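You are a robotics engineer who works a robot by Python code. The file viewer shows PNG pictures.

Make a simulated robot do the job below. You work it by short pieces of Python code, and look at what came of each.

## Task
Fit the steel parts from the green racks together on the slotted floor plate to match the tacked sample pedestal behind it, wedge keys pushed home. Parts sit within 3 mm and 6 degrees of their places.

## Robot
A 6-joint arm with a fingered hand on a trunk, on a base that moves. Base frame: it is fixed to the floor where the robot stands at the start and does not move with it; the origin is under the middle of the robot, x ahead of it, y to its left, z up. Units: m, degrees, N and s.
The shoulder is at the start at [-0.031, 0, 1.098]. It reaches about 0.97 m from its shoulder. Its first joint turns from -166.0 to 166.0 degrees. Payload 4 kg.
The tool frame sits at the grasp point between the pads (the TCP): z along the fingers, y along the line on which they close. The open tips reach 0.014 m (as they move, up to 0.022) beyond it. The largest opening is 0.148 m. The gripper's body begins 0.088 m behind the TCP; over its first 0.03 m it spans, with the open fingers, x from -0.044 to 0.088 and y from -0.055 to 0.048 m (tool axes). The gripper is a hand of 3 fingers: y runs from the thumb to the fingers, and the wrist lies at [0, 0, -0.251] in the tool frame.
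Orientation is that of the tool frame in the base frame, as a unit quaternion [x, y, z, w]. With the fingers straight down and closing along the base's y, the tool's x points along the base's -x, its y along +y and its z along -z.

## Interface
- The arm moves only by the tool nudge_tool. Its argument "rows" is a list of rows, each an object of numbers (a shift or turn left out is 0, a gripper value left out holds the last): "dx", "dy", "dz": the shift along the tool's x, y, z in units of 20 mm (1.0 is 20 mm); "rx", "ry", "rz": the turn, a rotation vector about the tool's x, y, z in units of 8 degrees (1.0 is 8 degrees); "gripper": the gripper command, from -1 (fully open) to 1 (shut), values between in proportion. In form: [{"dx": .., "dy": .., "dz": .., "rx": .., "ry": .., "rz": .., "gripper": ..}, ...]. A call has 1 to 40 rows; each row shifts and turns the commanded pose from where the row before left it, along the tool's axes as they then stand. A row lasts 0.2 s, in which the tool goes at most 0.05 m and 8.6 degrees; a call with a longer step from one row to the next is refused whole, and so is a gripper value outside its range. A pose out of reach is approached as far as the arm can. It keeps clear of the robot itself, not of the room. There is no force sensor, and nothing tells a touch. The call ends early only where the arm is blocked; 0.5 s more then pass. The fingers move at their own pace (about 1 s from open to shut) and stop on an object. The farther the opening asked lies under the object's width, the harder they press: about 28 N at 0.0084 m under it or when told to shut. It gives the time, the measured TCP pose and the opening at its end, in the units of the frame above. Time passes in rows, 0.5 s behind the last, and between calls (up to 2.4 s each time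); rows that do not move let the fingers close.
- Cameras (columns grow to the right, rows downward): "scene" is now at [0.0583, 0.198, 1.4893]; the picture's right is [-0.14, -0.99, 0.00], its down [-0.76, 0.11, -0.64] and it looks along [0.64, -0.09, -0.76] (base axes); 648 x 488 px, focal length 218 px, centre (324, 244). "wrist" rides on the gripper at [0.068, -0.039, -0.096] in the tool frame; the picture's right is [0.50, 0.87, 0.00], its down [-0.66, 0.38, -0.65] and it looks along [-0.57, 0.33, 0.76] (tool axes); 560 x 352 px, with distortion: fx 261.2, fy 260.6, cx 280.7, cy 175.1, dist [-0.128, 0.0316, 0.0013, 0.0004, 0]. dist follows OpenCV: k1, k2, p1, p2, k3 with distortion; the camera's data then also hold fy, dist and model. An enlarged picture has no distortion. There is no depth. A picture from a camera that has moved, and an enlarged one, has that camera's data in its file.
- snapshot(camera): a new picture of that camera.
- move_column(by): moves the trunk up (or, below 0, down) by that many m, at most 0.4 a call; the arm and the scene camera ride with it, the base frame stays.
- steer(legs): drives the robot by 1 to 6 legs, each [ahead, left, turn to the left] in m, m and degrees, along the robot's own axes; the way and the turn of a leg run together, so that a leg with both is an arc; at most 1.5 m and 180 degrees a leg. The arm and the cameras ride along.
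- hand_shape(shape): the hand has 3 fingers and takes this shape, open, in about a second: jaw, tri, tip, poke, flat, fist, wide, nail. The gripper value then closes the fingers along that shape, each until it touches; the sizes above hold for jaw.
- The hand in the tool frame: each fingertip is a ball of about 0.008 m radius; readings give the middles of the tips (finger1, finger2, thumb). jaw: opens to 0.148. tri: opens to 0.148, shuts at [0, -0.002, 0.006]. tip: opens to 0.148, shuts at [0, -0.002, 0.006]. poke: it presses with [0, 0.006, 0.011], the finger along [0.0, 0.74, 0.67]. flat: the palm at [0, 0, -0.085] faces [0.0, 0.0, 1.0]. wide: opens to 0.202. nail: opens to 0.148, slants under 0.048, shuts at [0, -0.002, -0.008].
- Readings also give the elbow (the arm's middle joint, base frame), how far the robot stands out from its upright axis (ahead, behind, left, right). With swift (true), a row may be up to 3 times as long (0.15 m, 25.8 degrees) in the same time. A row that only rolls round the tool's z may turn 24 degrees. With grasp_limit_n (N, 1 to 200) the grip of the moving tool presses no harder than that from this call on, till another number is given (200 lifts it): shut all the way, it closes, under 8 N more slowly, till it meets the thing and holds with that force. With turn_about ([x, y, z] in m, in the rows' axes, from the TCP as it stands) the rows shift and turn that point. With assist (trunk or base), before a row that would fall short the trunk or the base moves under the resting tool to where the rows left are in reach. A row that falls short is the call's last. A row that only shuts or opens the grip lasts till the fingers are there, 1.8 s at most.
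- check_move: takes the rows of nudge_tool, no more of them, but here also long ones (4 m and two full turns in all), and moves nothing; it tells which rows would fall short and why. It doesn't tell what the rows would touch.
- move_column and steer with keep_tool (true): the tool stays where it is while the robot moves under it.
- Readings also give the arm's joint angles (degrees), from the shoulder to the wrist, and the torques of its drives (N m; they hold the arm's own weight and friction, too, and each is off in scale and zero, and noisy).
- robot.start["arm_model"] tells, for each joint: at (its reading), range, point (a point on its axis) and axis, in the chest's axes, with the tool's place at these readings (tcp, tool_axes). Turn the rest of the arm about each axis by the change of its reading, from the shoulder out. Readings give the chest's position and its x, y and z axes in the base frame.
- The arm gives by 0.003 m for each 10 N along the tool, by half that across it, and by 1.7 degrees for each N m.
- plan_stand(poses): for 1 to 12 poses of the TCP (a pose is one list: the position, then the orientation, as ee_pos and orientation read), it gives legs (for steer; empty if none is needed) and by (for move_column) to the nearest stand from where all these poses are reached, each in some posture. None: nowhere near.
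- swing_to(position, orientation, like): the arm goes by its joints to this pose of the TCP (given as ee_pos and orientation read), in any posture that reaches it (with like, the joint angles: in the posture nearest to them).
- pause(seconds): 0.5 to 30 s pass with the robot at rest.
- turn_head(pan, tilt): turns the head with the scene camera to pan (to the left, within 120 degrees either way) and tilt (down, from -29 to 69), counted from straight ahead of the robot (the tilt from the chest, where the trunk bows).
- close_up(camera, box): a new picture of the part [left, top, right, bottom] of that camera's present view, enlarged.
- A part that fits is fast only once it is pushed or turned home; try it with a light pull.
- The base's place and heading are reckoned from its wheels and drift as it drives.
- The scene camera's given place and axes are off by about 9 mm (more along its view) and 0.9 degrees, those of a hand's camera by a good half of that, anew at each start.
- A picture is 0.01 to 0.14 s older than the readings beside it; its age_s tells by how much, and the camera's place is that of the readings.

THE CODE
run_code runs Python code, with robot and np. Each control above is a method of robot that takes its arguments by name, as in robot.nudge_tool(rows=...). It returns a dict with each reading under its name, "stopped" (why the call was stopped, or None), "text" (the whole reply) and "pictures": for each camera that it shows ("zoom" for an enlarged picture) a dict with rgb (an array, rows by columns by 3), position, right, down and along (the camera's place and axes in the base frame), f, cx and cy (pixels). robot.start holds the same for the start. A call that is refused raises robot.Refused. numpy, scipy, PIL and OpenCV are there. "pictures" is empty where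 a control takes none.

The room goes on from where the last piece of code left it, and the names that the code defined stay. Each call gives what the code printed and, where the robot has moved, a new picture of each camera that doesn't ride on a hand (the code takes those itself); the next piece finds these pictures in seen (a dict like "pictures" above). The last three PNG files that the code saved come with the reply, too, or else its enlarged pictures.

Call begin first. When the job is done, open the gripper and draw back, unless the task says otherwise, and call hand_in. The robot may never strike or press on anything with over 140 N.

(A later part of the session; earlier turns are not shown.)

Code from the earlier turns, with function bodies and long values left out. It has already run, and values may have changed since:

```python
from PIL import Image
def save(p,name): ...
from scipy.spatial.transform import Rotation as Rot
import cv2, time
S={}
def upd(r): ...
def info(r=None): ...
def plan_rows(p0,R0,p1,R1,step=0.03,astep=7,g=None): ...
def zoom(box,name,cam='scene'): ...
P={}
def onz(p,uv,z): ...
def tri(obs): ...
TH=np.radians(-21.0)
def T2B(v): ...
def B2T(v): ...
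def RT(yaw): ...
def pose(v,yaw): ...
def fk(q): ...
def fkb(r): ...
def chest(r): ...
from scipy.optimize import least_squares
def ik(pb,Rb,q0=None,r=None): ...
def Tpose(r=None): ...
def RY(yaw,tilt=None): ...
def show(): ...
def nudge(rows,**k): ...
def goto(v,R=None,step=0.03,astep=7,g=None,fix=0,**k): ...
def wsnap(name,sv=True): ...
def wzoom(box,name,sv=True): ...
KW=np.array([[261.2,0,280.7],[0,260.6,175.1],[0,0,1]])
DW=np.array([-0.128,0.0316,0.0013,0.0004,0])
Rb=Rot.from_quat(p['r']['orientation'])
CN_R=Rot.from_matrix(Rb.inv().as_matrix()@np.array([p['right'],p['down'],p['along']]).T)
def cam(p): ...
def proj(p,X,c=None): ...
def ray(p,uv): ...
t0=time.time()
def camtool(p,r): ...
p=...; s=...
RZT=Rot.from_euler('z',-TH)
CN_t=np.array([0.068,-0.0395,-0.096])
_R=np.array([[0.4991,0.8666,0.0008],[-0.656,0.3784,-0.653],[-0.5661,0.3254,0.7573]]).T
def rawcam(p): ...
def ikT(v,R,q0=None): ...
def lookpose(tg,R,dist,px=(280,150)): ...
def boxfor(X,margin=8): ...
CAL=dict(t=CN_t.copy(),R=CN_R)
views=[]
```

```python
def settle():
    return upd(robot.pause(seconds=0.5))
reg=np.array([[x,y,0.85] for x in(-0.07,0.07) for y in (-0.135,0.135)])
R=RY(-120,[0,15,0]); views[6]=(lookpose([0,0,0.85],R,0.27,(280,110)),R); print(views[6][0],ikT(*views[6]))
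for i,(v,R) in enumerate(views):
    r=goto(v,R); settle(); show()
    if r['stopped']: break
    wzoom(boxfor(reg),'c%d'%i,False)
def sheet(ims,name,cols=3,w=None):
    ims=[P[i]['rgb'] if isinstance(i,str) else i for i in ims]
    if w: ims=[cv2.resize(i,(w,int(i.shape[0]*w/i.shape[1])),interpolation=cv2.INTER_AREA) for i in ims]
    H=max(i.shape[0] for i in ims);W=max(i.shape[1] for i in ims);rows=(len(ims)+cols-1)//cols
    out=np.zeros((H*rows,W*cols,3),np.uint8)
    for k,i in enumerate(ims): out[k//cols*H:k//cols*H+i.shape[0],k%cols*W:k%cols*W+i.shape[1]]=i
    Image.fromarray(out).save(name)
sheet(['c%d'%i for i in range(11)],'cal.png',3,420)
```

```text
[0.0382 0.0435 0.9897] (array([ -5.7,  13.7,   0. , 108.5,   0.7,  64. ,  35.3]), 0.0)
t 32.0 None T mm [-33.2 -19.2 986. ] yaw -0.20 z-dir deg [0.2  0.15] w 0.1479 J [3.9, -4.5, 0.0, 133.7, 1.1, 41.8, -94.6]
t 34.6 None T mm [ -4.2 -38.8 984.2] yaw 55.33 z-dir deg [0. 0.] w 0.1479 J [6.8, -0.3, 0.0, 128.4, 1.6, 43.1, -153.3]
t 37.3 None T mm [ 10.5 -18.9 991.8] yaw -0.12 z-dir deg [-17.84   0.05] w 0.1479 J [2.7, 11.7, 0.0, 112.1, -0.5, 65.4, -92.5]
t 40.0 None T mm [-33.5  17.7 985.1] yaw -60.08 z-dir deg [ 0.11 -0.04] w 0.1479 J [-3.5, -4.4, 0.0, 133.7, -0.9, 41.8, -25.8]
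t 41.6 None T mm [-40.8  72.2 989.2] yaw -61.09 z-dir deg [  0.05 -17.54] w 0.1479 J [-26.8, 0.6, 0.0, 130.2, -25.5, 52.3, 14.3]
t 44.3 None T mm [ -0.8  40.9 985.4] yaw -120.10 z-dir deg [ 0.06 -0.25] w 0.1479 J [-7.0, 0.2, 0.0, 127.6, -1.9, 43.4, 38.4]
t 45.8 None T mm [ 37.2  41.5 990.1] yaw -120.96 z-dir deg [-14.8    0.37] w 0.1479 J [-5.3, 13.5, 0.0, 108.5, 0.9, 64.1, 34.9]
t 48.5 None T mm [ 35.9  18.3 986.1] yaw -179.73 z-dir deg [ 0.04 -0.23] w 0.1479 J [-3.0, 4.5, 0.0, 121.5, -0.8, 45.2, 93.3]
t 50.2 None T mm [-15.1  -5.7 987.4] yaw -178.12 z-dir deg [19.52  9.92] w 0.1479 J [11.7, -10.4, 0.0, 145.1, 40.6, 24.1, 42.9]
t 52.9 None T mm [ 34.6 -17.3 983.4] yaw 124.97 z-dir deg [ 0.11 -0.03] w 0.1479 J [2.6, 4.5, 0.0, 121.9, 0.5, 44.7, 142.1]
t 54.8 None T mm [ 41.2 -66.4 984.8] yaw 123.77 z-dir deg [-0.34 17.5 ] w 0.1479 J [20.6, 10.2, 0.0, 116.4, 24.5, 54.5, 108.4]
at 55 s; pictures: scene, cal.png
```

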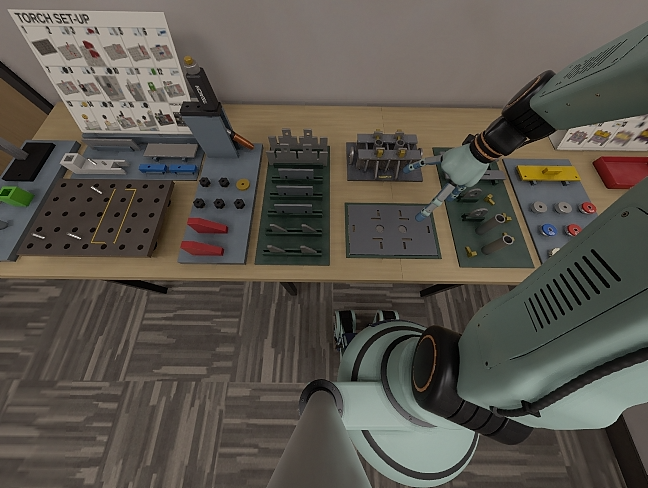

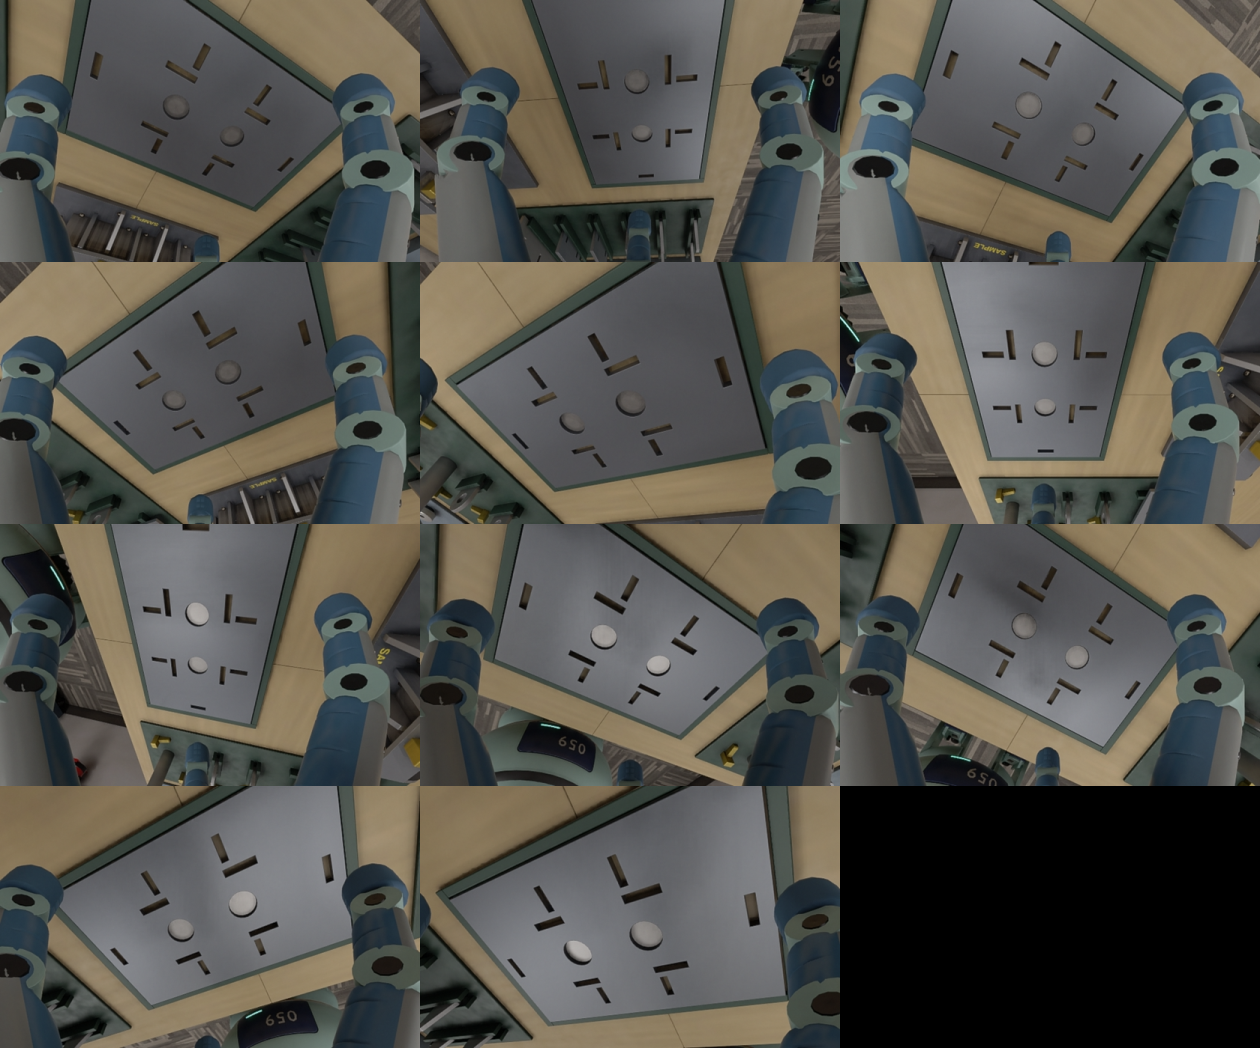

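```python
COR=dict(w=np.zeros(6),s=np.zeros(6))
def cam(p,cor=None):
    if 'cam' in p: return p['cam']
    if 'raw' not in p: p['raw']=rawcam(p)
    o,R=p['raw']; c=COR['w' if 'T' in p else 's'] if cor is None else cor
    return o+R.apply(c[:3]),(R*Rot.from_rotvec(c[3:])).as_matrix()
def boxfor(X,margin=8):
    t,R=Tpose()
    pp=dict(cam=(t+R.apply(CAL['t']),(R*CAL['R']).as_matrix()),f=261.2,fy=260.6,cx=280.7,cy=175.1,dist=DW)
    uv=proj(pp,X);lo=uv.min(0)-margin;hi=uv.max(0)+margin
    c=(lo+hi)/2;w=max(hi[0]-lo[0],(hi[1]-lo[1])*1.6,60);w=min(w,560);h=w/1.6
    c[0]=np.clip(c[0],w/2,560-w/2);c[1]=np.clip(c[1],h/2,352-h/2)
    return [c[0]-w/2,c[1]-h/2,c[0]+w/2,c[1]+h/2]
def rect(p,o,u,v,ur,vr,s=4,grid=10,gam=1.0,lab=True):
    # image of plane o+u*a+v*b ; a (mm) to the right, b (mm) up ; s px/mm
    if isinstance(p,str): p=P[p]
    a=np.arange(ur[0],ur[1],np.sign(ur[1]-ur[0])/s);b=np.arange(vr[1],vr[0],-np.sign(vr[1]-vr[0])/s)
    A,B=np.meshgrid(a,b)
    X=np.array(o)+A.reshape(-1,1)*np.array(u)/1000+B.reshape(-1,1)*np.array(v)/1000
    uv=proj(p,X).astype(np.float32).reshape(A.shape+(2,))
    im=cv2.remap(p['rgb'],uv[...,0],uv[...,1],cv2.INTER_CUBIC)
    if gam!=1: im=(255*(im/255.)**gam).astype(np.uint8)
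    if grid:
        ov=im.copy()
        for g in range(int(np.ceil(min(ur)/grid))*grid,int(max(ur))+1,grid):
            x=int(round(abs(g-ur[0])*s));cv2.line(ov,(x,0),(x,im.shape[0]),(0,255,255),1)
        for g in range(int(np.ceil(min(vr)/grid))*grid,int(max(vr))+1,grid):
            y=int(round(abs(g-vr[1])*s));cv2.line(ov,(0,y),(im.shape[1],y),(0,255,255),1)
        im=cv2.addWeighted(im,0.8,ov,0.2,0)
        for g in range(int(np.ceil(min(ur)/grid))*grid,int(max(ur))+1,grid):
            x=int(round(abs(g-ur[0])*s));cv2.putText(im,str(g),(x-8,10),0,0.33,(255,255,0),1)
        for g in range(int(np.ceil(min(vr)/grid))*grid,int(max(vr))+1,grid):
            y=int(round(abs(g-vr[1])*s));cv2.putText(im,str(g),(0,y+4),0,0.33,(255,255,0),1)
    return im
def top(p,z,xr,yr,s=4,**k): return rect(p,[0,0,z],[0,1,0],[1,0,0],(yr[1],yr[0]),xr,s,**k)
sheet([top(n,0.85,(-100,100),(-150,150),2,grid=20) for n in ('c0','c7','c3','c9')],'t.png',2)
```

```text
at 55 s; pictures: t.png
```

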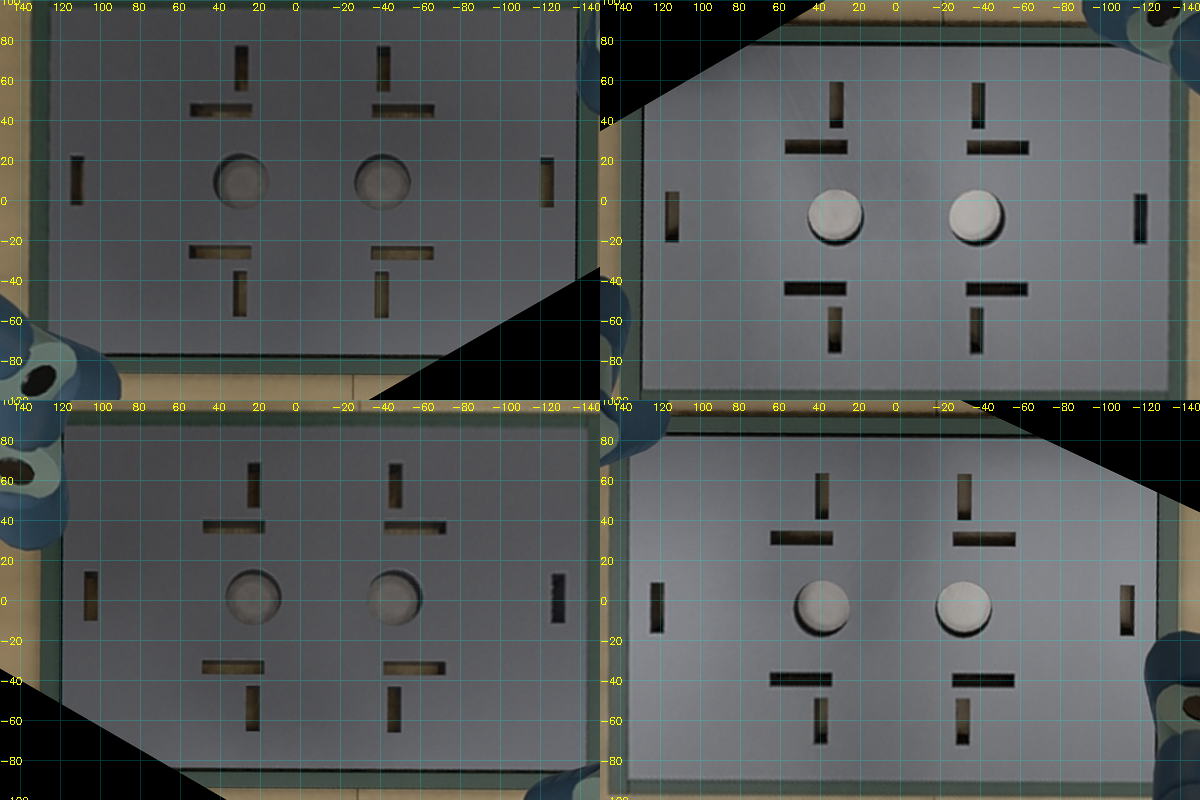

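```python
from scipy.ndimage import map_coordinates, gaussian_filter1d
def edgepts(p,A,B,search=4,nsub=2,trim=0.15,pol=0,minstr=1.5):
    # measured image points of the edge near the projection of A-B
    a,b=proj(p,[A,B]);L=np.linalg.norm(b-a)
    if L<2: return []
    t=(b-a)/L;n=np.array([-t[1],t[0]]);out=[]
    H,W=p['rgb'].shape[:2]
    if 'f32' not in p: p['f32']=p['rgb'].astype(np.float32)
    offs=np.arange(-search-2,search+2.01,0.25)
    ed=np.linspace(trim,1-trim,nsub+1)
    for i in range(nsub):
        ss=np.linspace(ed[i],ed[i+1],max(3,int(L*(ed[i+1]-ed[i]))))
        pts=a+ss[:,None,None]*(b-a)+offs[None,:,None]*n
        if pts[...,0].min()<1 or pts[...,1].min()<1 or pts[...,0].max()>W-2 or pts[...,1].max()>H-2: continue
        pr=cv2.remap(p['f32'],pts[...,0].astype(np.float32),pts[...,1].astype(np.float32),cv2.INTER_LINEAR).mean(0)
        g=gaussian_filter1d(pr,2.0,axis=0,order=1)*4
        m=np.linalg.norm(g,axis=1) if pol==0 else np.maximum(0,pol*g.sum(1)/np.sqrt(3))
        w=m*np.exp(-0.5*(offs/search)**2);w[np.abs(offs)>search]=0
        k=int(np.argmax(w))
        while 0<k<len(m)-1 and (m[k+1]>m[k] or m[k-1]>m[k]): k+=1 if m[k+1]>m[k-1] else -1
        if m[k]<minstr or abs(offs[k])>search: continue
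        d=offs[k]+0.25*0.5*(m[k-1]-m[k+1])/(m[k-1]-2*m[k]+m[k+1]-1e-9)
        out.append(a+ss.mean()*(b-a)+d*n)
    return out
def lined(p,A,B,pts,c=None):
    a=proj(p,A,c);b=proj(p,B,c);t=b-a;t/=np.linalg.norm(t,axis=1)[:,None]
    return (pts[:,0]-a[:,0])*-t[:,1]+(pts[:,1]-a[:,1])*t[:,0]
def slots(d):
    wx,wy,wl,gx,gy,gl,ly,ll,sw=d;out=[]
    for sx in(-1,1):
        for sy in(-1,1):
            out.append((sx*wx,sy*wy,sw,wl));out.append((sx*gx,sy*gy,gl,sw))
    for sy in(-1,1): out.append((0,sy*ly,ll,sw))
    return out
def slotsegs(d):
    S_=[]
    for x,y,a,b in slots(d):
        c=[(x-a/2,y-b/2,0),(x+a/2,y-b/2,0),(x+a/2,y+b/2,0),(x-a/2,y+b/2,0)]
        S_+=[(c[i],c[(i+1)%4]) for i in range(4)]
    return np.array(S_)/1000
D0=np.array([35.3,45.3,31,56.5,35.3,23,117,25,7.])
def xf(pose,X): return Rot.from_rotvec(pose[3:6]).apply(X.reshape(-1,3)).reshape(X.shape)+pose[:3]
tpl=np.zeros((160*2,260*2),np.float32)
for x,y,a,b in slots(D0): cv2.rectangle(tpl,(int((130-y-b/2)*2),int((80-x-a/2)*2)),(int((130-y+b/2)*2),int((80-x+a/2)*2)),1,-1)
tpl=cv2.GaussianBlur(tpl,(0,0),1);tpl-=cv2.GaussianBlur(tpl,(0,0),8)
CV=['c%d'%i for i in range(11)];per={}
for n in CV:
    im=top(n,0.842,(-100,100),(-150,150),2,grid=0).astype(np.float32)[...,2]
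    im=np.log(im+10);im=np.clip(cv2.GaussianBlur(im,(0,0),8)-im,-.3,.3)
    m=cv2.matchTemplate(im,tpl,cv2.TM_CCORR);k=np.unravel_index(m.argmax(),m.shape)
    per[n]=np.array([(20-k[0]/2)/1000,(20-k[1]/2)/1000,0.842,0,0,0]);print(n,per[n][:2]*1000)
def measure(p,segs,search,nsub=2,**k):
    I=[];U=[]
    for i,(A,B) in enumerate(segs):
        for u in edgepts(p,A,B,search,nsub,**k): I.append(i);U.append(u)
    return np.array(I,int),np.array(U)
OBS={}
for n in CV:
    p=P[n];x=per[n]
    for se in (4,3,2):
        I,U=measure(p,xf(x,slotsegs(D0)),se)
        def f(x):
            s=xf(x,slotsegs(D0))[I];return lined(p,s[:,0],s[:,1],U)
        s=least_squares(f,x,loss='soft_l1',f_scale=0.3,x_scale=0.001);x=s.x
    per[n]=x;OBS[n]=(I,U);print(n,len(I),(x[:3]*1000).round(1),np.degrees(x[3:]).round(2),np.median(np.abs(s.fun)).round(2))
```

```text
c0 [13.5 -3.5]
c1 [5. 7.]
c2 [ 6. -5.]
c3 [  4.5 -15. ]
c4 [ 10. -20.]
c5 [ -5.  -15.5]
c6 [-11.5 -18. ]
c7 [-13.  -6.]
c8 [-7.5 -3.5]
c9 [-8.5  6.5]
c10 [-11.5  10. ]
c0 80 [  9.   -5.8 851. ] [-0.15  0.44 -0.31] 0.12
c1 72 [  5.3   2.3 849.3] [ 0.3  -0.14 -0.26] 0.07
c2 80 [  5.7  -5.8 847.9] [ 0.03  0.5  -0.19] 0.14
c3 79 [  1.9 -12.  849.4] [-0.38  0.76 -0.48] 0.15
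c4 50 [  6.4 -18.1 846.7] [ 2.3  -2.14  0.75] 0.38
c5 72 [ -4.2 -11.7 848.1] [-0.27  0.36 -0.36] 0.1
c6 76 [ -7.7 -12.  851.3] [-0.11  0.04 -0.39] 0.12
c7 80 [ -8.6  -2.9 850.5] [ 0.08 -0.44 -0.29] 0.14
c8 80 [ -6.5  -2.6 847.6] [ 0.12 -0.37 -0.28] 0.15
c9 80 [ -4.1   3.7 850.8] [ 0.27 -0.7  -0.46] 0.15
c10 50 [-11.2  10.  842.4] [-0.61  1.76  0.18] 0.32
at 55 s; pictures: none, as the robot has not moved
```

```python
def joint(names,x0):
    def f(x):
        out=[]
        sg=xf(x[6:12],slotsegs(x[12:21]*1000))
        for n in names:
            I,U=OBS[n];s=sg[I];out.append(lined(P[n],s[:,0],s[:,1],U,cam(P[n],x[:6])))
        return np.concatenate(out)
    return least_squares(f,x0,loss='soft_l1',f_scale=0.5,x_scale=0.001)
good=[n for n in CV if n not in('c4','c10')]
s=joint(good,np.r_[np.zeros(6),0,-0.004,0.85,0,0,0,D0/1000]);x=s.x
def rep(s):
    x=s.x;print('cor',(x[:3]*1000).round(2),np.degrees(x[3:6]).round(3),'plate',(x[6:9]*1000).round(2),np.degrees(x[9:12]).round(3),'dims',(x[12:]*1000).round(2),'res',np.median(np.abs(s.fun)),np.std(s.fun))
rep(s)
COR['w']=x[:6];D1=x[12:]*1000
for n in CV:
    p=P[n];y=x[6:12].copy()
    for se in (4,3,2):
        I,U=measure(p,xf(y,slotsegs(D1)),se)
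        def f(y):
            s=xf(y,slotsegs(D1))[I];return lined(p,s[:,0],s[:,1],U)
        s=least_squares(f,y,loss='soft_l1',f_scale=0.3,x_scale=0.001);y=s.x
    per[n]=y;OBS[n]=(I,U);print(n,len(I),(y[:3]*1000).round(1),np.degrees(y[3:]).round(2),np.median(np.abs(s.fun)).round(2))
s=joint(CV,x);rep(s);xcal=s.x
```

```text
cor [  10.68   27.98 -138.63] [-0.286 -0.529  0.768] plate [ -0.46  -5.91 860.18] [ 0.076 -0.088 -1.212] dims [ 52.71  67.77  46.54  83.84  52.84  34.44 174.91  37.39  10.44] res 0.34597595686811766 0.5908801364361871
c0 80 [ -0.2  -6.1 860.2] [-0.03 -0.2  -1.31] 0.12
c1 72 [ -0.5  -5.9 860.1] [ 0.24 -0.09 -1.2 ] 0.09
c2 80 [ -0.3  -6.1 859.4] [-0.18 -0.07 -1.17] 0.1
c3 79 [ -1.2  -5.  859.3] [-0.3   0.04 -1.35] 0.1
c4 79 [  3.1 -13.3 853. ] [-0.26 -0.25 -1.38] 0.12
c5 72 [  1.3  -6.6 858.6] [-0.17  0.28 -1.29] 0.08
c6 76 [ -2.   -8.9 855.5] [-0.36  0.2  -1.31] 0.11
c7 80 [ -1.1  -5.7 860.2] [-0.02  0.22 -1.29] 0.09
c8 80 [  0.1  -6.9 861.3] [ 0.22  0.35 -1.19] 0.07
c9 80 [  0.1  -5.5 861.7] [ 0.19  0.05 -1.32] 0.1
c10 80 [ -3.2  -1.7 854.8] [ 0.25  0.47 -1.25] 0.11
cor [  6.87   9.65 -56.23] [-0.203 -0.165  0.45 ] plate [ -0.26  -4.99 859.32] [ 0.015  0.092 -0.776] dims [ 41.4   53.25  36.53  65.77  41.53  26.99 137.24  29.35   8.19] res 0.3597990700658852 0.7401634464374247
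at 55 s; pictures: none, as the robot has not moved
```

```python
COR['w']=np.zeros(6)
v2=[([0.0,0.0,1.05],-180),([0.15,0.10,1.13],-180),([0.02,0.0,0.92],-180),([0.09,-0.06,1.0],-180),([0.0,0.0,1.0],-90),([-0.02,0.0,0.91],-90),([-0.05,0.15,1.12],-90),([-0.04,-0.05,1.0],-90),([-0.03,0.0,0.92],0),([-0.07,-0.08,1.1],0),([-0.05,0.06,1.0],0)]
for i,(v,yaw) in enumerate(v2):
    p,_=Tpose()
    if p[2]<0.97: goto([p[0],p[1],1.0])
    if v[2]<0.97: goto([v[0],v[1],1.0],RY(yaw))
    r=goto(v,RY(yaw)); settle(); show()
    if r['stopped']: break
    wzoom(boxfor(reg*[1,0.6 if v[2]<0.97 else 1,1]),'c%d'%(i+11),False)
sheet(['c%d'%i for i in range(11,22)],'cal.png',3,420)
```

```text
t 58.0 None T mm [  -1.5    1.4 1051.5] yaw 179.55 z-dir deg [0. 0.] w 0.1479 J [-0.3, -6.4, 0.0, 122.8, 0.0, 54.7, 90.6]
t 60.4 None T mm [ 151.2  101.6 1132.3] yaw -179.87 z-dir deg [0.2  0.15] w 0.1479 J [-12.4, 13.2, 0.0, 82.4, -1.8, 75.5, 102.5]
t 63.9 None T mm [ 19.8   0.9 922.4] yaw -179.85 z-dir deg [-0.2  -0.15] w 0.1479 J [-0.3, 9.9, 0.0, 127.5, -0.3, 33.9, 90.4]
t 66.8 None T mm [ 89.9 -60.5 999.3] yaw 179.57 z-dir deg [ 0.15 -0.2 ] w 0.1479 J [8.2, 10.5, 0.0, 109.7, 1.6, 50.7, 81.2]
t 70.3 None T mm [   0.3    0.4 1000.6] yaw -89.94 z-dir deg [0.07 0.51] w 0.1479 J [0.2, -1.7, 0.0, 127.0, 0.6, 45.8, -0.8]
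t 72.6 None T mm [-19.5  -1.5 908.4] yaw -89.87 z-dir deg [-0.22 -0.12] w 0.1479 J [0.2, 7.7, 0.0, 135.3, -0.2, 28.2, -0.2]
t 76.2 None T mm [ -48.9  149.7 1120.9] yaw -89.87 z-dir deg [-0.22 -0.12] w 0.1479 J [-29.6, -11.7, 0.0, 117.2, -4.8, 66.9, 31.0]
t 78.7 None T mm [-36.6 -48.9 997.7] yaw -90.44 z-dir deg [0.2  0.28] w 0.1479 J [9.8, -6.0, 0.0, 133.0, 2.7, 44.1, -11.3]
t 83.1 None T mm [-31.6  -0.6 921. ] yaw -0.20 z-dir deg [-0.11 -0.02] w 0.1479 J [0.1, 4.5, 0.0, 136.9, -0.1, 29.9, -90.0]
t 86.1 None T mm [ -72.5  -80.6 1099.4] yaw -0.20 z-dir deg [-0.13  0.09] w 0.1479 J [18.1, -18.3, 0.0, 126.8, 3.0, 63.2, -109.1]
t 88.3 None T mm [-50.2  61.4 999.6] yaw 0.15 z-dir deg [-0.23 -0.04] w 0.1479 J [-12.2, -7.3, 0.0, 134.4, -2.7, 44.4, -76.3]
at 88 s; pictures: scene, cal.png
```

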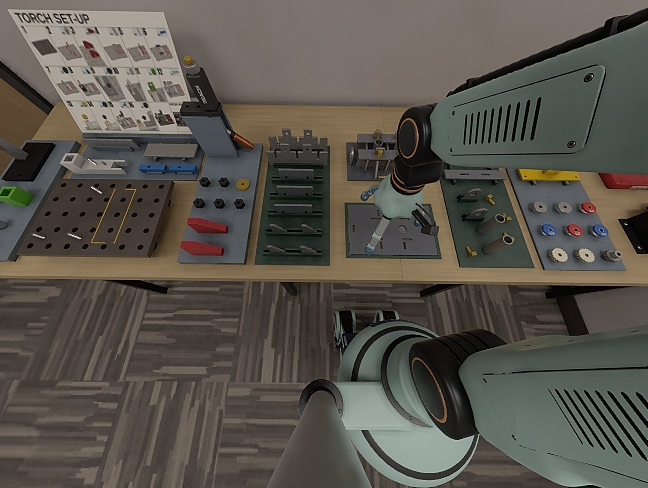

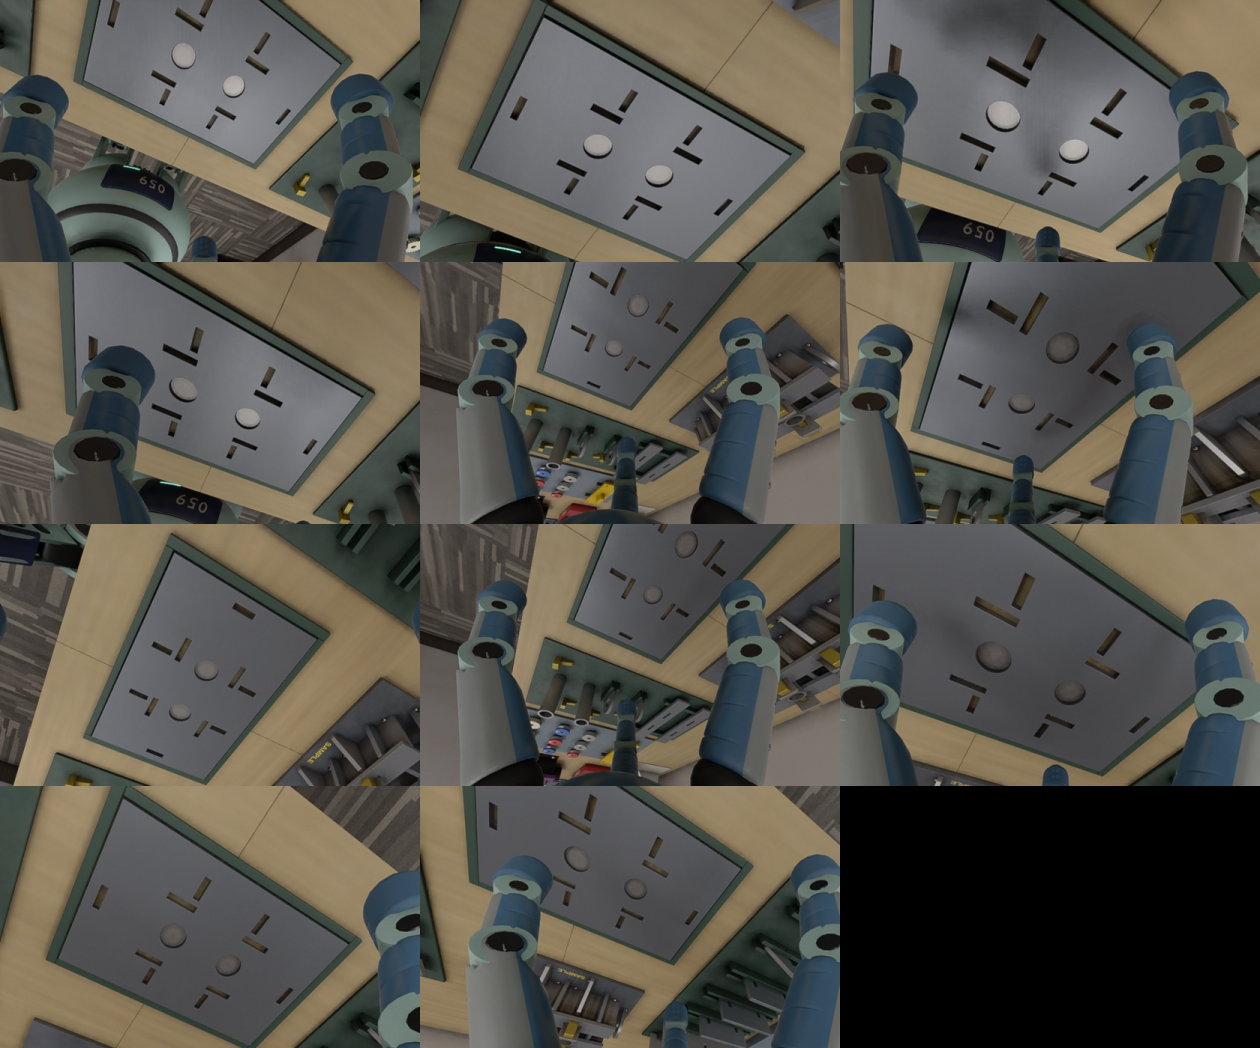

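```python
CV=['c%d'%i for i in range(22)]
D1=np.array([41.4,53.25,36.53,65.77,41.53,26.99,137.24,29.35,8.19])*0.85
COR['w']=np.array([0.001,0.001,-0.003,0,0,0.0])
def pnp(p,y,D,ses=(4,3,2)):
    for se in ses:
        I,U=measure(p,xf(y,slotsegs(D)),se)
        def f(y):
            s=xf(y,slotsegs(D))[I];return lined(p,s[:,0],s[:,1],U)
        s=least_squares(f,y,loss='soft_l1',f_scale=0.3,x_scale=0.001);y=s.x
    return y,I,U,np.median(np.abs(s.fun))
for n in CV:
    im=top(n,0.856,(-100,100),(-150,150),2,grid=0).astype(np.float32)[...,2]
    im=np.log(im+10);im=np.clip(cv2.GaussianBlur(im,(0,0),8)-im,-.3,.3)
    m=cv2.matchTemplate(im,tpl,cv2.TM_CCORR);k=np.unravel_index(m.argmax(),m.shape)
    y=np.array([(20-k[0]/2)/1000,(20-k[1]/2)/1000,0.856,0,0,-0.006])
    y,I,U,e=pnp(P[n],y,D1,(5,4,3,2));per[n]=y;OBS[n]=(I,U);print(n,len(I),(y[:3]*1000).round(1),np.degrees(y[3:]).round(2),e.round(2))
```

```text
c0 80 [  7.1  -5.7 854.6] [-0.32 -0.05 -0.4 ] 0.11
c1 72 [  4.1   0.5 853.8] [-0.09 -0.18 -0.28] 0.09
c2 80 [  5.   -5.7 852.2] [-0.15  0.1  -0.22] 0.1
c3 79 [  1.  -10.3 853. ] [-0.2  0.3 -0.4] 0.09
c4 79 [  1.9 -12.4 856.9] [-0.17  0.3  -0.57] 0.11
c5 72 [ -3.2  -9.7 852.7] [ 0.17  0.39 -0.37] 0.09
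c6 76 [ -5.6 -10.3 855.1] [ 0.21  0.32 -0.5 ] 0.09
c7 80 [ -6.6  -3.1 854.1] [ 0.26  0.07 -0.38] 0.07
c8 80 [ -5.9  -3.4 851.6] [ 0.15 -0.01 -0.29] 0.06
c9 80 [ -3.    2.2 854.5] [ 0.14 -0.21 -0.38] 0.11
c10 80 [ -3.1   2.6 856.3] [ 0.19 -0.09 -0.44] 0.11
c11 73 [ -6.7  -2.  855. ] [ 0.42  0.06 -0.4 ] 0.08
c12 80 [ -7.5  -4.6 853.3] [ 0.28  0.05 -0.3 ] 0.08
c13 78 [ -6.5  -4.  855. ] [ 0.26  0.1  -0.41] 0.11
c14 80 [ -8.5  -3.6 854.3] [ 0.27  0.09 -0.41] 0.06
c15 72 [ -2.4 -10.8 854.1] [-0.06  0.49 -0.5 ] 0.11
c16 72 [ -1.7 -11.7 853.9] [ 0.03  0.36 -0.54] 0.1
c17 80 [ -1.5 -11.5 852.8] [-0.01  0.25 -0.43] 0.09
c18 58 [ -1.2 -11.1 853.7] [ 0.13  0.26 -0.47] 0.1
c19 78 [  4.6  -6.4 853.9] [-0.25 -0.12 -0.33] 0.17
c20 80 [  6.2  -6.5 853. ] [-0.2   0.03 -0.35] 0.1
c21 78 [  7.8  -6.5 855. ] [-0.25 -0.17 -0.34] 0.11
at 88 s; pictures: none, as the robot has not moved
```

```python
# refine dims (shape only) with free per-view poses
def shape_refine(D):
    for it in range(3):
        def f(d):
            return np.r_[np.concatenate([ (lambda s,U,n:lined(P[n],s[:,0],s[:,1],U))(xf(per[n],slotsegs(d))[OBS[n][0]],OBS[n][1],n) for n in CV]),100*(d[6]-D[6])]
        D=least_squares(f,D,loss='soft_l1',f_scale=0.3).x
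        for n in CV:
            y,I,U,e=pnp(P[n],per[n],D,(2,));per[n]=y;OBS[n]=(I,U)
    return D
D1=shape_refine(D1);print(D1)
# camera pose in plate frame
CP={}
for n in CV:
    o,R=cam(P[n]);y=per[n];Rp=Rot.from_rotvec(y[3:]);CP[n]=(Rp.inv().apply(o-y[:3]),Rp.inv()*Rot.from_matrix(R))
def src(n,kind):
    p=P[n]
    if kind=='cam':
        o,R=p['raw'];Rt=R*CN_R.inv();return o-Rt.apply(CN_t),Rt
    if kind=='ee': return p['T']
    if kind=='fk':
        t,R=fkb(p['r']);return B2T(t),RZT*Rot.from_matrix(R)
def he(kind,verbose=True):
    def f(x):
        out=[];Rp=Rot.from_rotvec(x[9:12])
        for n in CV:
            t,R=src(n,kind);o=t+R.apply(x[:3]);Rc=R*CN_R*Rot.from_rotvec(x[3:6])
            o2=Rp.apply(CP[n][0]*x[12])+x[6:9];R2=Rp*CP[n][1]
            # compare at the TCP
            Rt2=R2*(CN_R*Rot.from_rotvec(x[3:6])).inv();t2=o2-Rt2.apply(x[:3])
            out.append(np.r_[(t-t2)*1000,np.degrees((Rc*R2.inv()).as_rotvec())*4])
        return np.concatenate(out)
    s=least_squares(f,np.r_[CN_t,0,0,0,0,-0.004,0.855,0,0,0,1.0],x_scale=0.001);x=s.x
    F=s.fun.reshape(-1,6)/[1,1,1,4,4,4]
    print(kind,'t',(x[:3]*1000).round(2),np.degrees(x[3:6]).round(2),'plate',(x[6:9]*1000).round(2),np.degrees(x[9:12]).round(2),'scale',x[12].round(4),'rms',F.std(0).round(2))
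    return x,F
HE={k:he(k) for k in('cam','ee','fk')}
print(np.c_[HE['cam'][1],HE['fk'][1]].round(2))
```

```text
[ 35.2102  45.2638  31.0622  55.9439  35.2902  22.9222 116.6533  24.8809   6.9293]
cam t [  75.88  -38.44 -100.64] [-0.13  0.04  0.35] plate [ -0.34  -4.7  857.03] [ 0.01  0.04 -0.63] scale 0.9952 rms [0.71 0.53 0.62 0.06 0.08 0.07]
ee t [  75.7   -38.39 -100.32] [-0.1   0.08  0.18] plate [ -0.04  -3.53 856.5 ] [-0.    0.04 -0.5 ] scale 0.9956 rms [0.5  0.47 0.47 0.08 0.1  0.07]
fk t [  75.62  -38.06 -100.43] [-0.08  0.06  0.24] plate [  0.01  -3.69 857.37] [-0.01  0.04 -0.55] scale 0.9944 rms [0.25 0.24 0.3  0.05 0.06 0.05]
[[ 0.69  0.33  0.58 -0.02 -0.01  0.01 -0.45 -0.22 -0.44  0.02 -0.02 -0.05]
 [-0.24  0.16 -0.38  0.09  0.04  0.12 -0.36  0.06  0.04  0.08  0.03  0.05]
 [ 0.24  0.12  0.1   0.05  0.11  0.1   0.19 -0.37 -0.6  -0.    0.09  0.06]
 [-0.81  0.96 -0.97 -0.07  0.07 -0.01  0.41 -0.16  0.31 -0.02  0.03 -0.05]
 [ 0.07 -0.36  0.79 -0.04 -0.01 -0.1  -0.15 -0.11 -0.26 -0.04  0.02  0.06]
 [ 1.75  0.19 -1.42 -0.01  0.09  0.03  0.06  0.15  0.13 -0.01  0.05 -0.06]
 [-0.12 -0.42 -0.16 -0.02  0.   -0.06  0.15 -0.36  0.31 -0.07 -0.03 -0.06]
 [ 0.34  0.58  0.14 -0.05 -0.04  0.02 -0.34 -0.06  0.19 -0.03 -0.02 -0.05]
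 [-0.35 -0.53 -0.55 -0.05 -0.05  0.02 -0.1   0.23 -0.2  -0.04 -0.01  0.01]
 [ 0.04  0.79  0.56 -0.05 -0.07  0.01  0.11  0.14  0.48  0.02 -0.02  0.03]
 [ 0.35  0.44  0.18  0.01  0.13  0.02  0.41  0.35 -0.01  0.04  0.01  0.03]
 [-0.    0.45  1.32  0.11 -0.08  0.   -0.19  0.01 -0.16 -0.   -0.07 -0.  ]
 [-0.63 -0.58  0.57 -0.03 -0.05  0.11 -0.21 -0.03  0.07 -0.08  0.02  0.07]
 [ 0.51 -0.32  0.6  -0.05 -0.   -0.01  0.22  0.41 -0.01 -0.04 -0.08 -0.02]
 [-0.98 -0.36  0.07 -0.02 -0.01 -0.03  0.25 -0.42  0.41  0.03 -0.06 -0.01]
 [-0.01  0.78  0.08 -0.09  0.2  -0.12  0.1   0.16 -0.46 -0.07  0.22 -0.07]
 [-0.35 -0.42 -0.45  0.02  0.06 -0.16  0.15 -0.2   0.41 -0.02  0.01 -0.04]
 [ 0.    0.51 -0.7  -0.04 -0.06 -0.04  0.3   0.19  0.11 -0.04 -0.06  0.02]
 [ 0.65 -0.39 -0.21  0.12 -0.02 -0.08 -0.04  0.04  0.24  0.14  0.05 -0.03]
 [-1.93 -0.71 -0.51  0.03 -0.1   0.06 -0.42  0.33  0.12 -0.02 -0.02  0.12]
 [ 0.23 -0.9  -0.21  0.1   0.06  0.05  0.08 -0.33 -0.33  0.1  -0.04  0.01]
 [ 0.56 -0.33  0.57  0.02 -0.14  0.05 -0.17  0.21 -0.37 -0.   -0.02 -0.02]]
at 88 s; pictures: none, as the robot has not moved
```

```python
x=HE['fk'][0]
O=T2B([x[6],x[7],0]); TH=TH+x[11]; RZT=Rot.from_euler('z',-TH); ZP=x[8]
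DS=D1*x[12]; print(DS,O,np.degrees(TH),ZP)
CAL=dict(t=x[:3].copy(),R=CN_R*Rot.from_rotvec(x[3:6]))
def Tfk(r):
    t,R=fkb(r);return B2T(t),RZT*Rot.from_matrix(R)
def Tee(r): return B2T(r['ee_pos']),RZT*Rot.from_quat(r['orientation'])
dd=np.array([Tfk(P[n]['r'])[0]-Tee(P[n]['r'])[0] for n in CV]);print(dd.mean(0),dd.std(0));EB=dd.mean(0)
def Tpose(r=None):
    r=r or S['r'];t,R=Tfk(r);t2,R2=Tee(r)
    return 0.8*t+0.2*(t2+EB),R*Rot.from_rotvec(0.25*(R.inv()*R2).as_rotvec())
for n,p in P.items():
    p.pop('raw',None)
    if 'r' in p: p['T']=Tpose(p['r'])
def cam(p):
    if 'cam' in p: return p['cam']
    if 'T' in p:
        t,R=p['T']; return t+R.apply(CAL['t']),(R*CAL['R']).as_matrix()
    o,R=rawcam(p);c=COR['s']
    return o+R.apply(c[:3]),(R*Rot.from_rotvec(c[3:])).as_matrix()
def vispose(p,ses=(4,2)):
    y,I,U,e=pnp(p,np.array([0,0,ZP,0,0,0.]),DS,ses)
    t,R=p['T'];Rp=Rot.from_rotvec(y[3:])
    return Rp.inv().apply(t-y[:3])+[0,0,ZP],Rp.inv()*R,len(I),e
def fmt(t,R):
    z=R.apply([0,0,1]); y=R.apply([0,1,0])
    return '%s yaw %.2f z %s'%((t*1000).round(2),np.degrees(np.arctan2(-y[0],y[1])),np.degrees(z[:2]).round(2))
goto([0.02,0.0,1.0],RY(-180)); goto([0.02,0.0,0.93],RY(-180)); settle()
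bx=boxfor(reg*[1,0.5,1]+[0,0,0.007])
def probe(tag):
    p=wzoom(bx,'tmp',False);t,R,n,e=vispose(p);print(tag,'vis',fmt(t,R),n,e.round(2),'| est',fmt(*Tpose()))
probe('start')
for row in [{},{'dx':0.015},{'dx':0.015},{'dx':0.015},{'dx':-0.015},{'dx':-0.015},{'dy':0.015},{'dy':0.015},{'dy':0.015},{'dy':-0.015},{'dy':-0.015},{'dz':0.025},{'dz':0.025},{'dz':-0.025}]:
    nudge([row,{},{}]);probe(str(row))
```

```text
[ 35.0126  45.0098  30.8878  55.6299  35.0921  22.7936 115.9985  24.7412   6.8904] [0.5287 0.0366 0.    ] -21.549752278616864 0.8573737013505225
[-0.     -0.0001  0.0005] [0.0005 0.0006 0.0006]
start vis [-14.68  32.89 999.19] yaw 91.02 z [ 0.17 -0.74] 54 0.09 | est [-14.02  33.11 999.12] yaw 91.14 z [ 0.07 -0.84]
{} vis [-14.68  32.86 999.2 ] yaw 91.01 z [ 0.16 -0.73] 54 0.1 | est [-13.99  33.12 999.12] yaw 91.14 z [ 0.07 -0.84]
{'dx': 0.015} vis [-14.71  32.83 999.19] yaw 91.00 z [ 0.17 -0.72] 54 0.09 | est [-13.99  33.12 999.12] yaw 91.14 z [ 0.07 -0.84]
{'dx': 0.015} vis [-14.68  31.78 998.16] yaw 91.02 z [ 0.17 -1.23] 56 0.11 | est [-14.36  32.29 998.24] yaw 91.08 z [ 0.08 -1.31]
{'dx': 0.015} vis [-14.6   31.83 998.16] yaw 91.02 z [ 0.14 -1.23] 56 0.1 | est [-14.37  32.31 998.26] yaw 91.08 z [ 0.07 -1.31]
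{'dx': -0.015} vis [-14.68  31.81 998.16] yaw 91.01 z [ 0.17 -1.22] 56 0.11 | est [-14.37  32.31 998.26] yaw 91.08 z [ 0.07 -1.31]
{'dx': -0.015} vis [-14.77  31.74 999.14] yaw 91.01 z [ 0.19 -1.2 ] 56 0.1 | est [-14.15  31.9  999.12] yaw 91.07 z [ 0.07 -1.31]
{'dy': 0.015} vis [-15.68  31.8  999.18] yaw 91.02 z [ 0.17 -1.22] 55 0.1 | est [-15.58  32.03 999.25] yaw 91.07 z [-0.   -1.32]
{'dy': 0.015} vis [-15.69  31.81 999.19] yaw 91.02 z [ 0.16 -1.24] 55 0.1 | est [-15.58  32.03 999.25] yaw 91.07 z [ 0.   -1.32]
{'dy': 0.015} vis [-15.65  31.82 999.19] yaw 91.02 z [ 0.15 -1.24] 55 0.1 | est [-15.58  32.03 999.25] yaw 91.07 z [ 0.   -1.32]
{'dy': -0.015} vis [-15.67  31.81 998.14] yaw 91.01 z [ 0.18 -1.22] 56 0.1 | est [-15.79  32.12 997.83] yaw 91.08 z [ 0.   -1.32]
{'dy': -0.015} vis [-15.74  31.81 998.16] yaw 91.01 z [ 0.18 -1.22] 56 0.1 | est [-15.79  32.12 997.85] yaw 91.08 z [-0.   -1.32]
{'dz': 0.025} vis [-15.67  31.85 998.17] yaw 91.02 z [ 0.16 -1.24] 56 0.1 | est [-15.79  32.12 997.85] yaw 91.08 z [ 0.   -1.32]
{'dz': 0.025} vis [-15.71  31.81 998.16] yaw 91.01 z [ 0.17 -1.22] 56 0.1 | est [-15.79  32.12 997.85] yaw 91.08 z [ 0.   -1.32]
{'dz': -0.025} vis [-15.66  31.84 998.17] yaw 91.01 z [ 0.15 -1.23] 56 0.11 | est [-15.8   32.12 997.85] yaw 91.08 z [ 0.   -1.32]
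at 102 s; pictures: scene, 178_zoom.png, 180_zoom.png, 182_zoom.png
```

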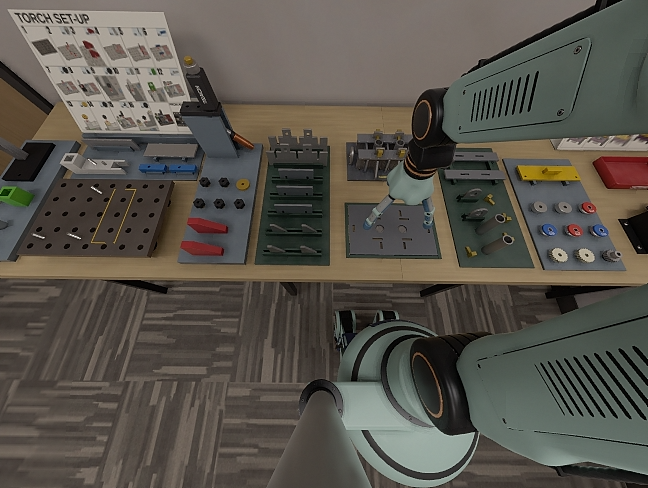

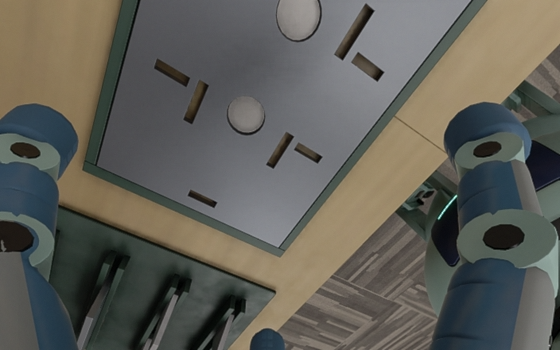

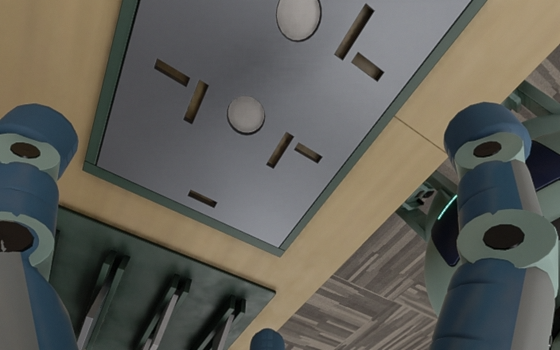

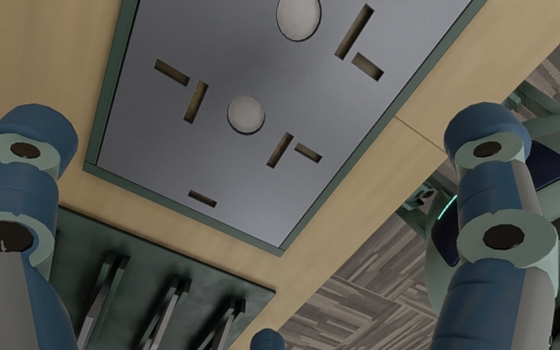

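```python
def yawtilt(R,J=None):
    z=R.apply([0,0,1]);ax=np.cross([0,0,-1],z);s=np.linalg.norm(ax)
    tl=ax/s*np.arctan2(s,-z[2]) if s>1e-9 else np.zeros(3)
    y=(Rot.from_rotvec(-tl)*R).apply([0,1,0]);yaw=np.degrees(np.arctan2(-y[0],y[1]))
    J=J or S['r']['joint angles'];est=-90-J[6]-J[0]-J[4]*np.cos(np.radians(J[5]))
    yaw+=360*np.round((est-yaw)/360)
    return yaw,np.degrees(tl)
def rows_from(path,g=None):
    rows=[]
    for (p0,R0),(p1,R1) in zip(path[:-1],path[1:]):
        d=R0.inv().apply(p1-p0)/0.02;rr=np.degrees((R0.inv()*R1).as_rotvec())/8
        row=dict(dx=float(d[0]),dy=float(d[1]),dz=float(d[2]),rx=float(rr[0]),ry=float(rr[1]),rz=float(rr[2]))
        if g is not None: row['gripper']=float(g)
        rows.append(row)
    return rows
def mkpath(p0,R0,v,yaw,tilt,step,astep):
    y0,t0=yawtilt(R0);v=np.array(v,float)
    if yaw is None: yaw=y0; tilt=t0 if tilt is None else tilt
    tilt=np.zeros(3) if tilt is None else np.array(tilt,float)
    n=max(1,int(np.ceil(max(np.linalg.norm(v-p0)/step,(abs(yaw-y0)+np.linalg.norm(tilt-t0))/astep)-1e-9)))
    return [(p0,R0)]+[(p0+(v-p0)*s,RY(y0+(yaw-y0)*s,t0+(tilt-t0)*s)) for s in np.arange(1,n+1)/n]
def go(v,yaw=None,tilt=None,step=0.03,astep=7,g=None,**k):
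    p0,R0=Tpose()
    r=nudge(rows_from(mkpath(p0,R0,v,yaw,tilt,step,astep),g)+[{}],**k)
    t,R=Tpose()
    if np.linalg.norm(t-v)>0.005 and not r['stopped']: print('OFF TARGET',t,v,[l for l in r['text'].split('\n') if 'short' in l or 'reach' in l])
    return r
def show(tag=''):
    t,R=Tpose();y,tl=yawtilt(R);r=S['r']
    print(tag,'t',r['time'],r['stopped'] or '',(t*1000).round(1),'yaw %.2f'%y,'tilt',tl[:2].round(2),'w',r['gripper_width'],'J',r['joint angles'])
show()
go([-0.02,0.0,1.0],0);show(); go([-0.03,0.0,0.93],0); settle();show()
bx=boxfor(reg*[1,0.5,1]+[0,0,0.007])
probe('start')
for row in [{},{},{'dx':0.015},{'dx':0.015},{'dx':0.015},{'dx':0.015},{'dx':0.015},{'dx':-0.035},{'dx':-0.035},{'dx':-0.035},{'dy':0.05},{'dy':0.05},{'dy':-0.05},{'rz':0.2/8},{'rz':0.2/8},{'rz':0.2/8},{'rz':0.2/8}]:
    nudge([row,{},{}]);probe(str(row))
save(P['tmp'],'tmp.png')
```

```text
t 101.9  [-15.8  32.1 997.8] yaw 91.08 tilt [-1.32 -0.  ] w 0.1479 J [-6.2, -3.1, 0.0, 129.5, -3.2, 45.0, -172.2]
 t 105.1  [ -19.4   -0.3 1000. ] yaw -0.07 tilt [ 0.01 -0.3 ] w 0.1479 J [0.7, -4.4, 0.0, 130.6, 0.2, 44.6, -90.3]
 t 106.7  [-30.9  -0.6 931.7] yaw 0.11 tilt [ 0.01 -0.23] w 0.1479 J [0.7, 3.0, 0.0, 136.6, 0.2, 31.3, -90.5]
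start vis [-31.11  -0.27 931.16] yaw 0.12 z [ 0.15 -0.  ] 77 0.16 | est [-30.88  -0.57 931.68] yaw 0.11 z [0.23 0.01]
{} vis [-31.05  -0.28 931.18] yaw 0.12 z [ 0.16 -0.  ] 77 0.16 | est [-30.89  -0.57 931.65] yaw 0.11 z [0.22 0.01]
{} vis [-31.05  -0.27 931.18] yaw 0.12 z [ 0.16 -0.  ] 77 0.16 | est [-30.88  -0.57 931.65] yaw 0.11 z [0.22 0.01]
{'dx': 0.015} vis [-31.06  -0.27 931.19] yaw 0.12 z [ 0.16 -0.  ] 78 0.16 | est [-30.88  -0.57 931.65] yaw 0.11 z [0.22 0.01]
{'dx': 0.015} vis [-31.11  -0.28 930.09] yaw 0.12 z [ 0.15 -0.  ] 77 0.16 | est [-31.06  -0.36 930.68] yaw 0.11 z [0.22 0.01]
{'dx': 0.015} vis [-31.06  -0.29 930.17] yaw 0.12 z [0.16 0.  ] 77 0.18 | est [-31.07  -0.37 930.68] yaw 0.11 z [0.22 0.01]
{'dx': 0.015} vis [-31.05  -0.29 930.16] yaw 0.12 z [0.14 0.  ] 77 0.18 | est [-31.06  -0.36 930.68] yaw 0.11 z [0.22 0.01]
{'dx': 0.015} vis [-31.07  -0.29 930.15] yaw 0.12 z [0.15 0.  ] 77 0.17 | est [-31.07  -0.37 930.68] yaw 0.11 z [0.22 0.01]
{'dx': -0.035} vis [-31.06  -0.29 930.16] yaw 0.12 z [0.16 0.01] 77 0.18 | est [-31.07  -0.37 930.68] yaw 0.11 z [0.22 0.01]
{'dx': -0.035} vis [-29.47  -0.27 929.06] yaw 0.11 z [ 0.12 -0.01] 77 0.15 | est [-29.55  -0.55 929.37] yaw 0.11 z [0.12 0.  ]
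{'dx': -0.035} vis [-29.49  -0.27 929.2 ] yaw 0.11 z [ 0.14 -0.  ] 77 0.16 | est [-29.26  -0.5  929.39] yaw 0.11 z [0.22 0.01]
{'dy': 0.05} vis [-28.97   1.32 929.86] yaw 0.10 z [ 0.14 -0.02] 78 0.17 | est [-28.77   1.17 930.25] yaw 0.10 z [0.22 0.  ]
{'dy': 0.05} vis [-27.98   2.34 929.8 ] yaw 0.11 z [ 0.13 -0.01] 78 0.17 | est [-27.91   1.97 930.48] yaw 0.16 z [ 0.22 -0.01]
{'dy': -0.05} vis [-28.04   1.32 929.8 ] yaw 0.11 z [ 0.15 -0.01] 78 0.19 | est [-28.71   1.24 930.1 ] yaw 0.10 z [0.15 0.  ]
{'rz': 0.025} vis [-28.04   1.32 929.8 ] yaw 0.10 z [ 0.14 -0.02] 78 0.18 | est [-28.7    1.25 930.1 ] yaw 0.10 z [0.15 0.  ]
{'rz': 0.025} vis [-29.01   1.28 929.79] yaw -0.41 z [ 0.13 -0.  ] 77 0.18 | est [-29.     1.19 930.41] yaw -0.39 z [ 0.19 -0.  ]
{'rz': 0.025} vis [-29.03   1.29 929.78] yaw -0.39 z [ 0.14 -0.01] 77 0.16 | est [-29.03   1.17 930.41] yaw -0.39 z [ 0.2 -0. ]
{'rz': 0.025} vis [-29.04   1.28 929.77] yaw -0.39 z [ 0.14 -0.  ] 77 0.17 | est [-29.03   1.17 930.41] yaw -0.39 z [ 0.2 -0. ]
at 119 s; pictures: scene, tmp.png
```

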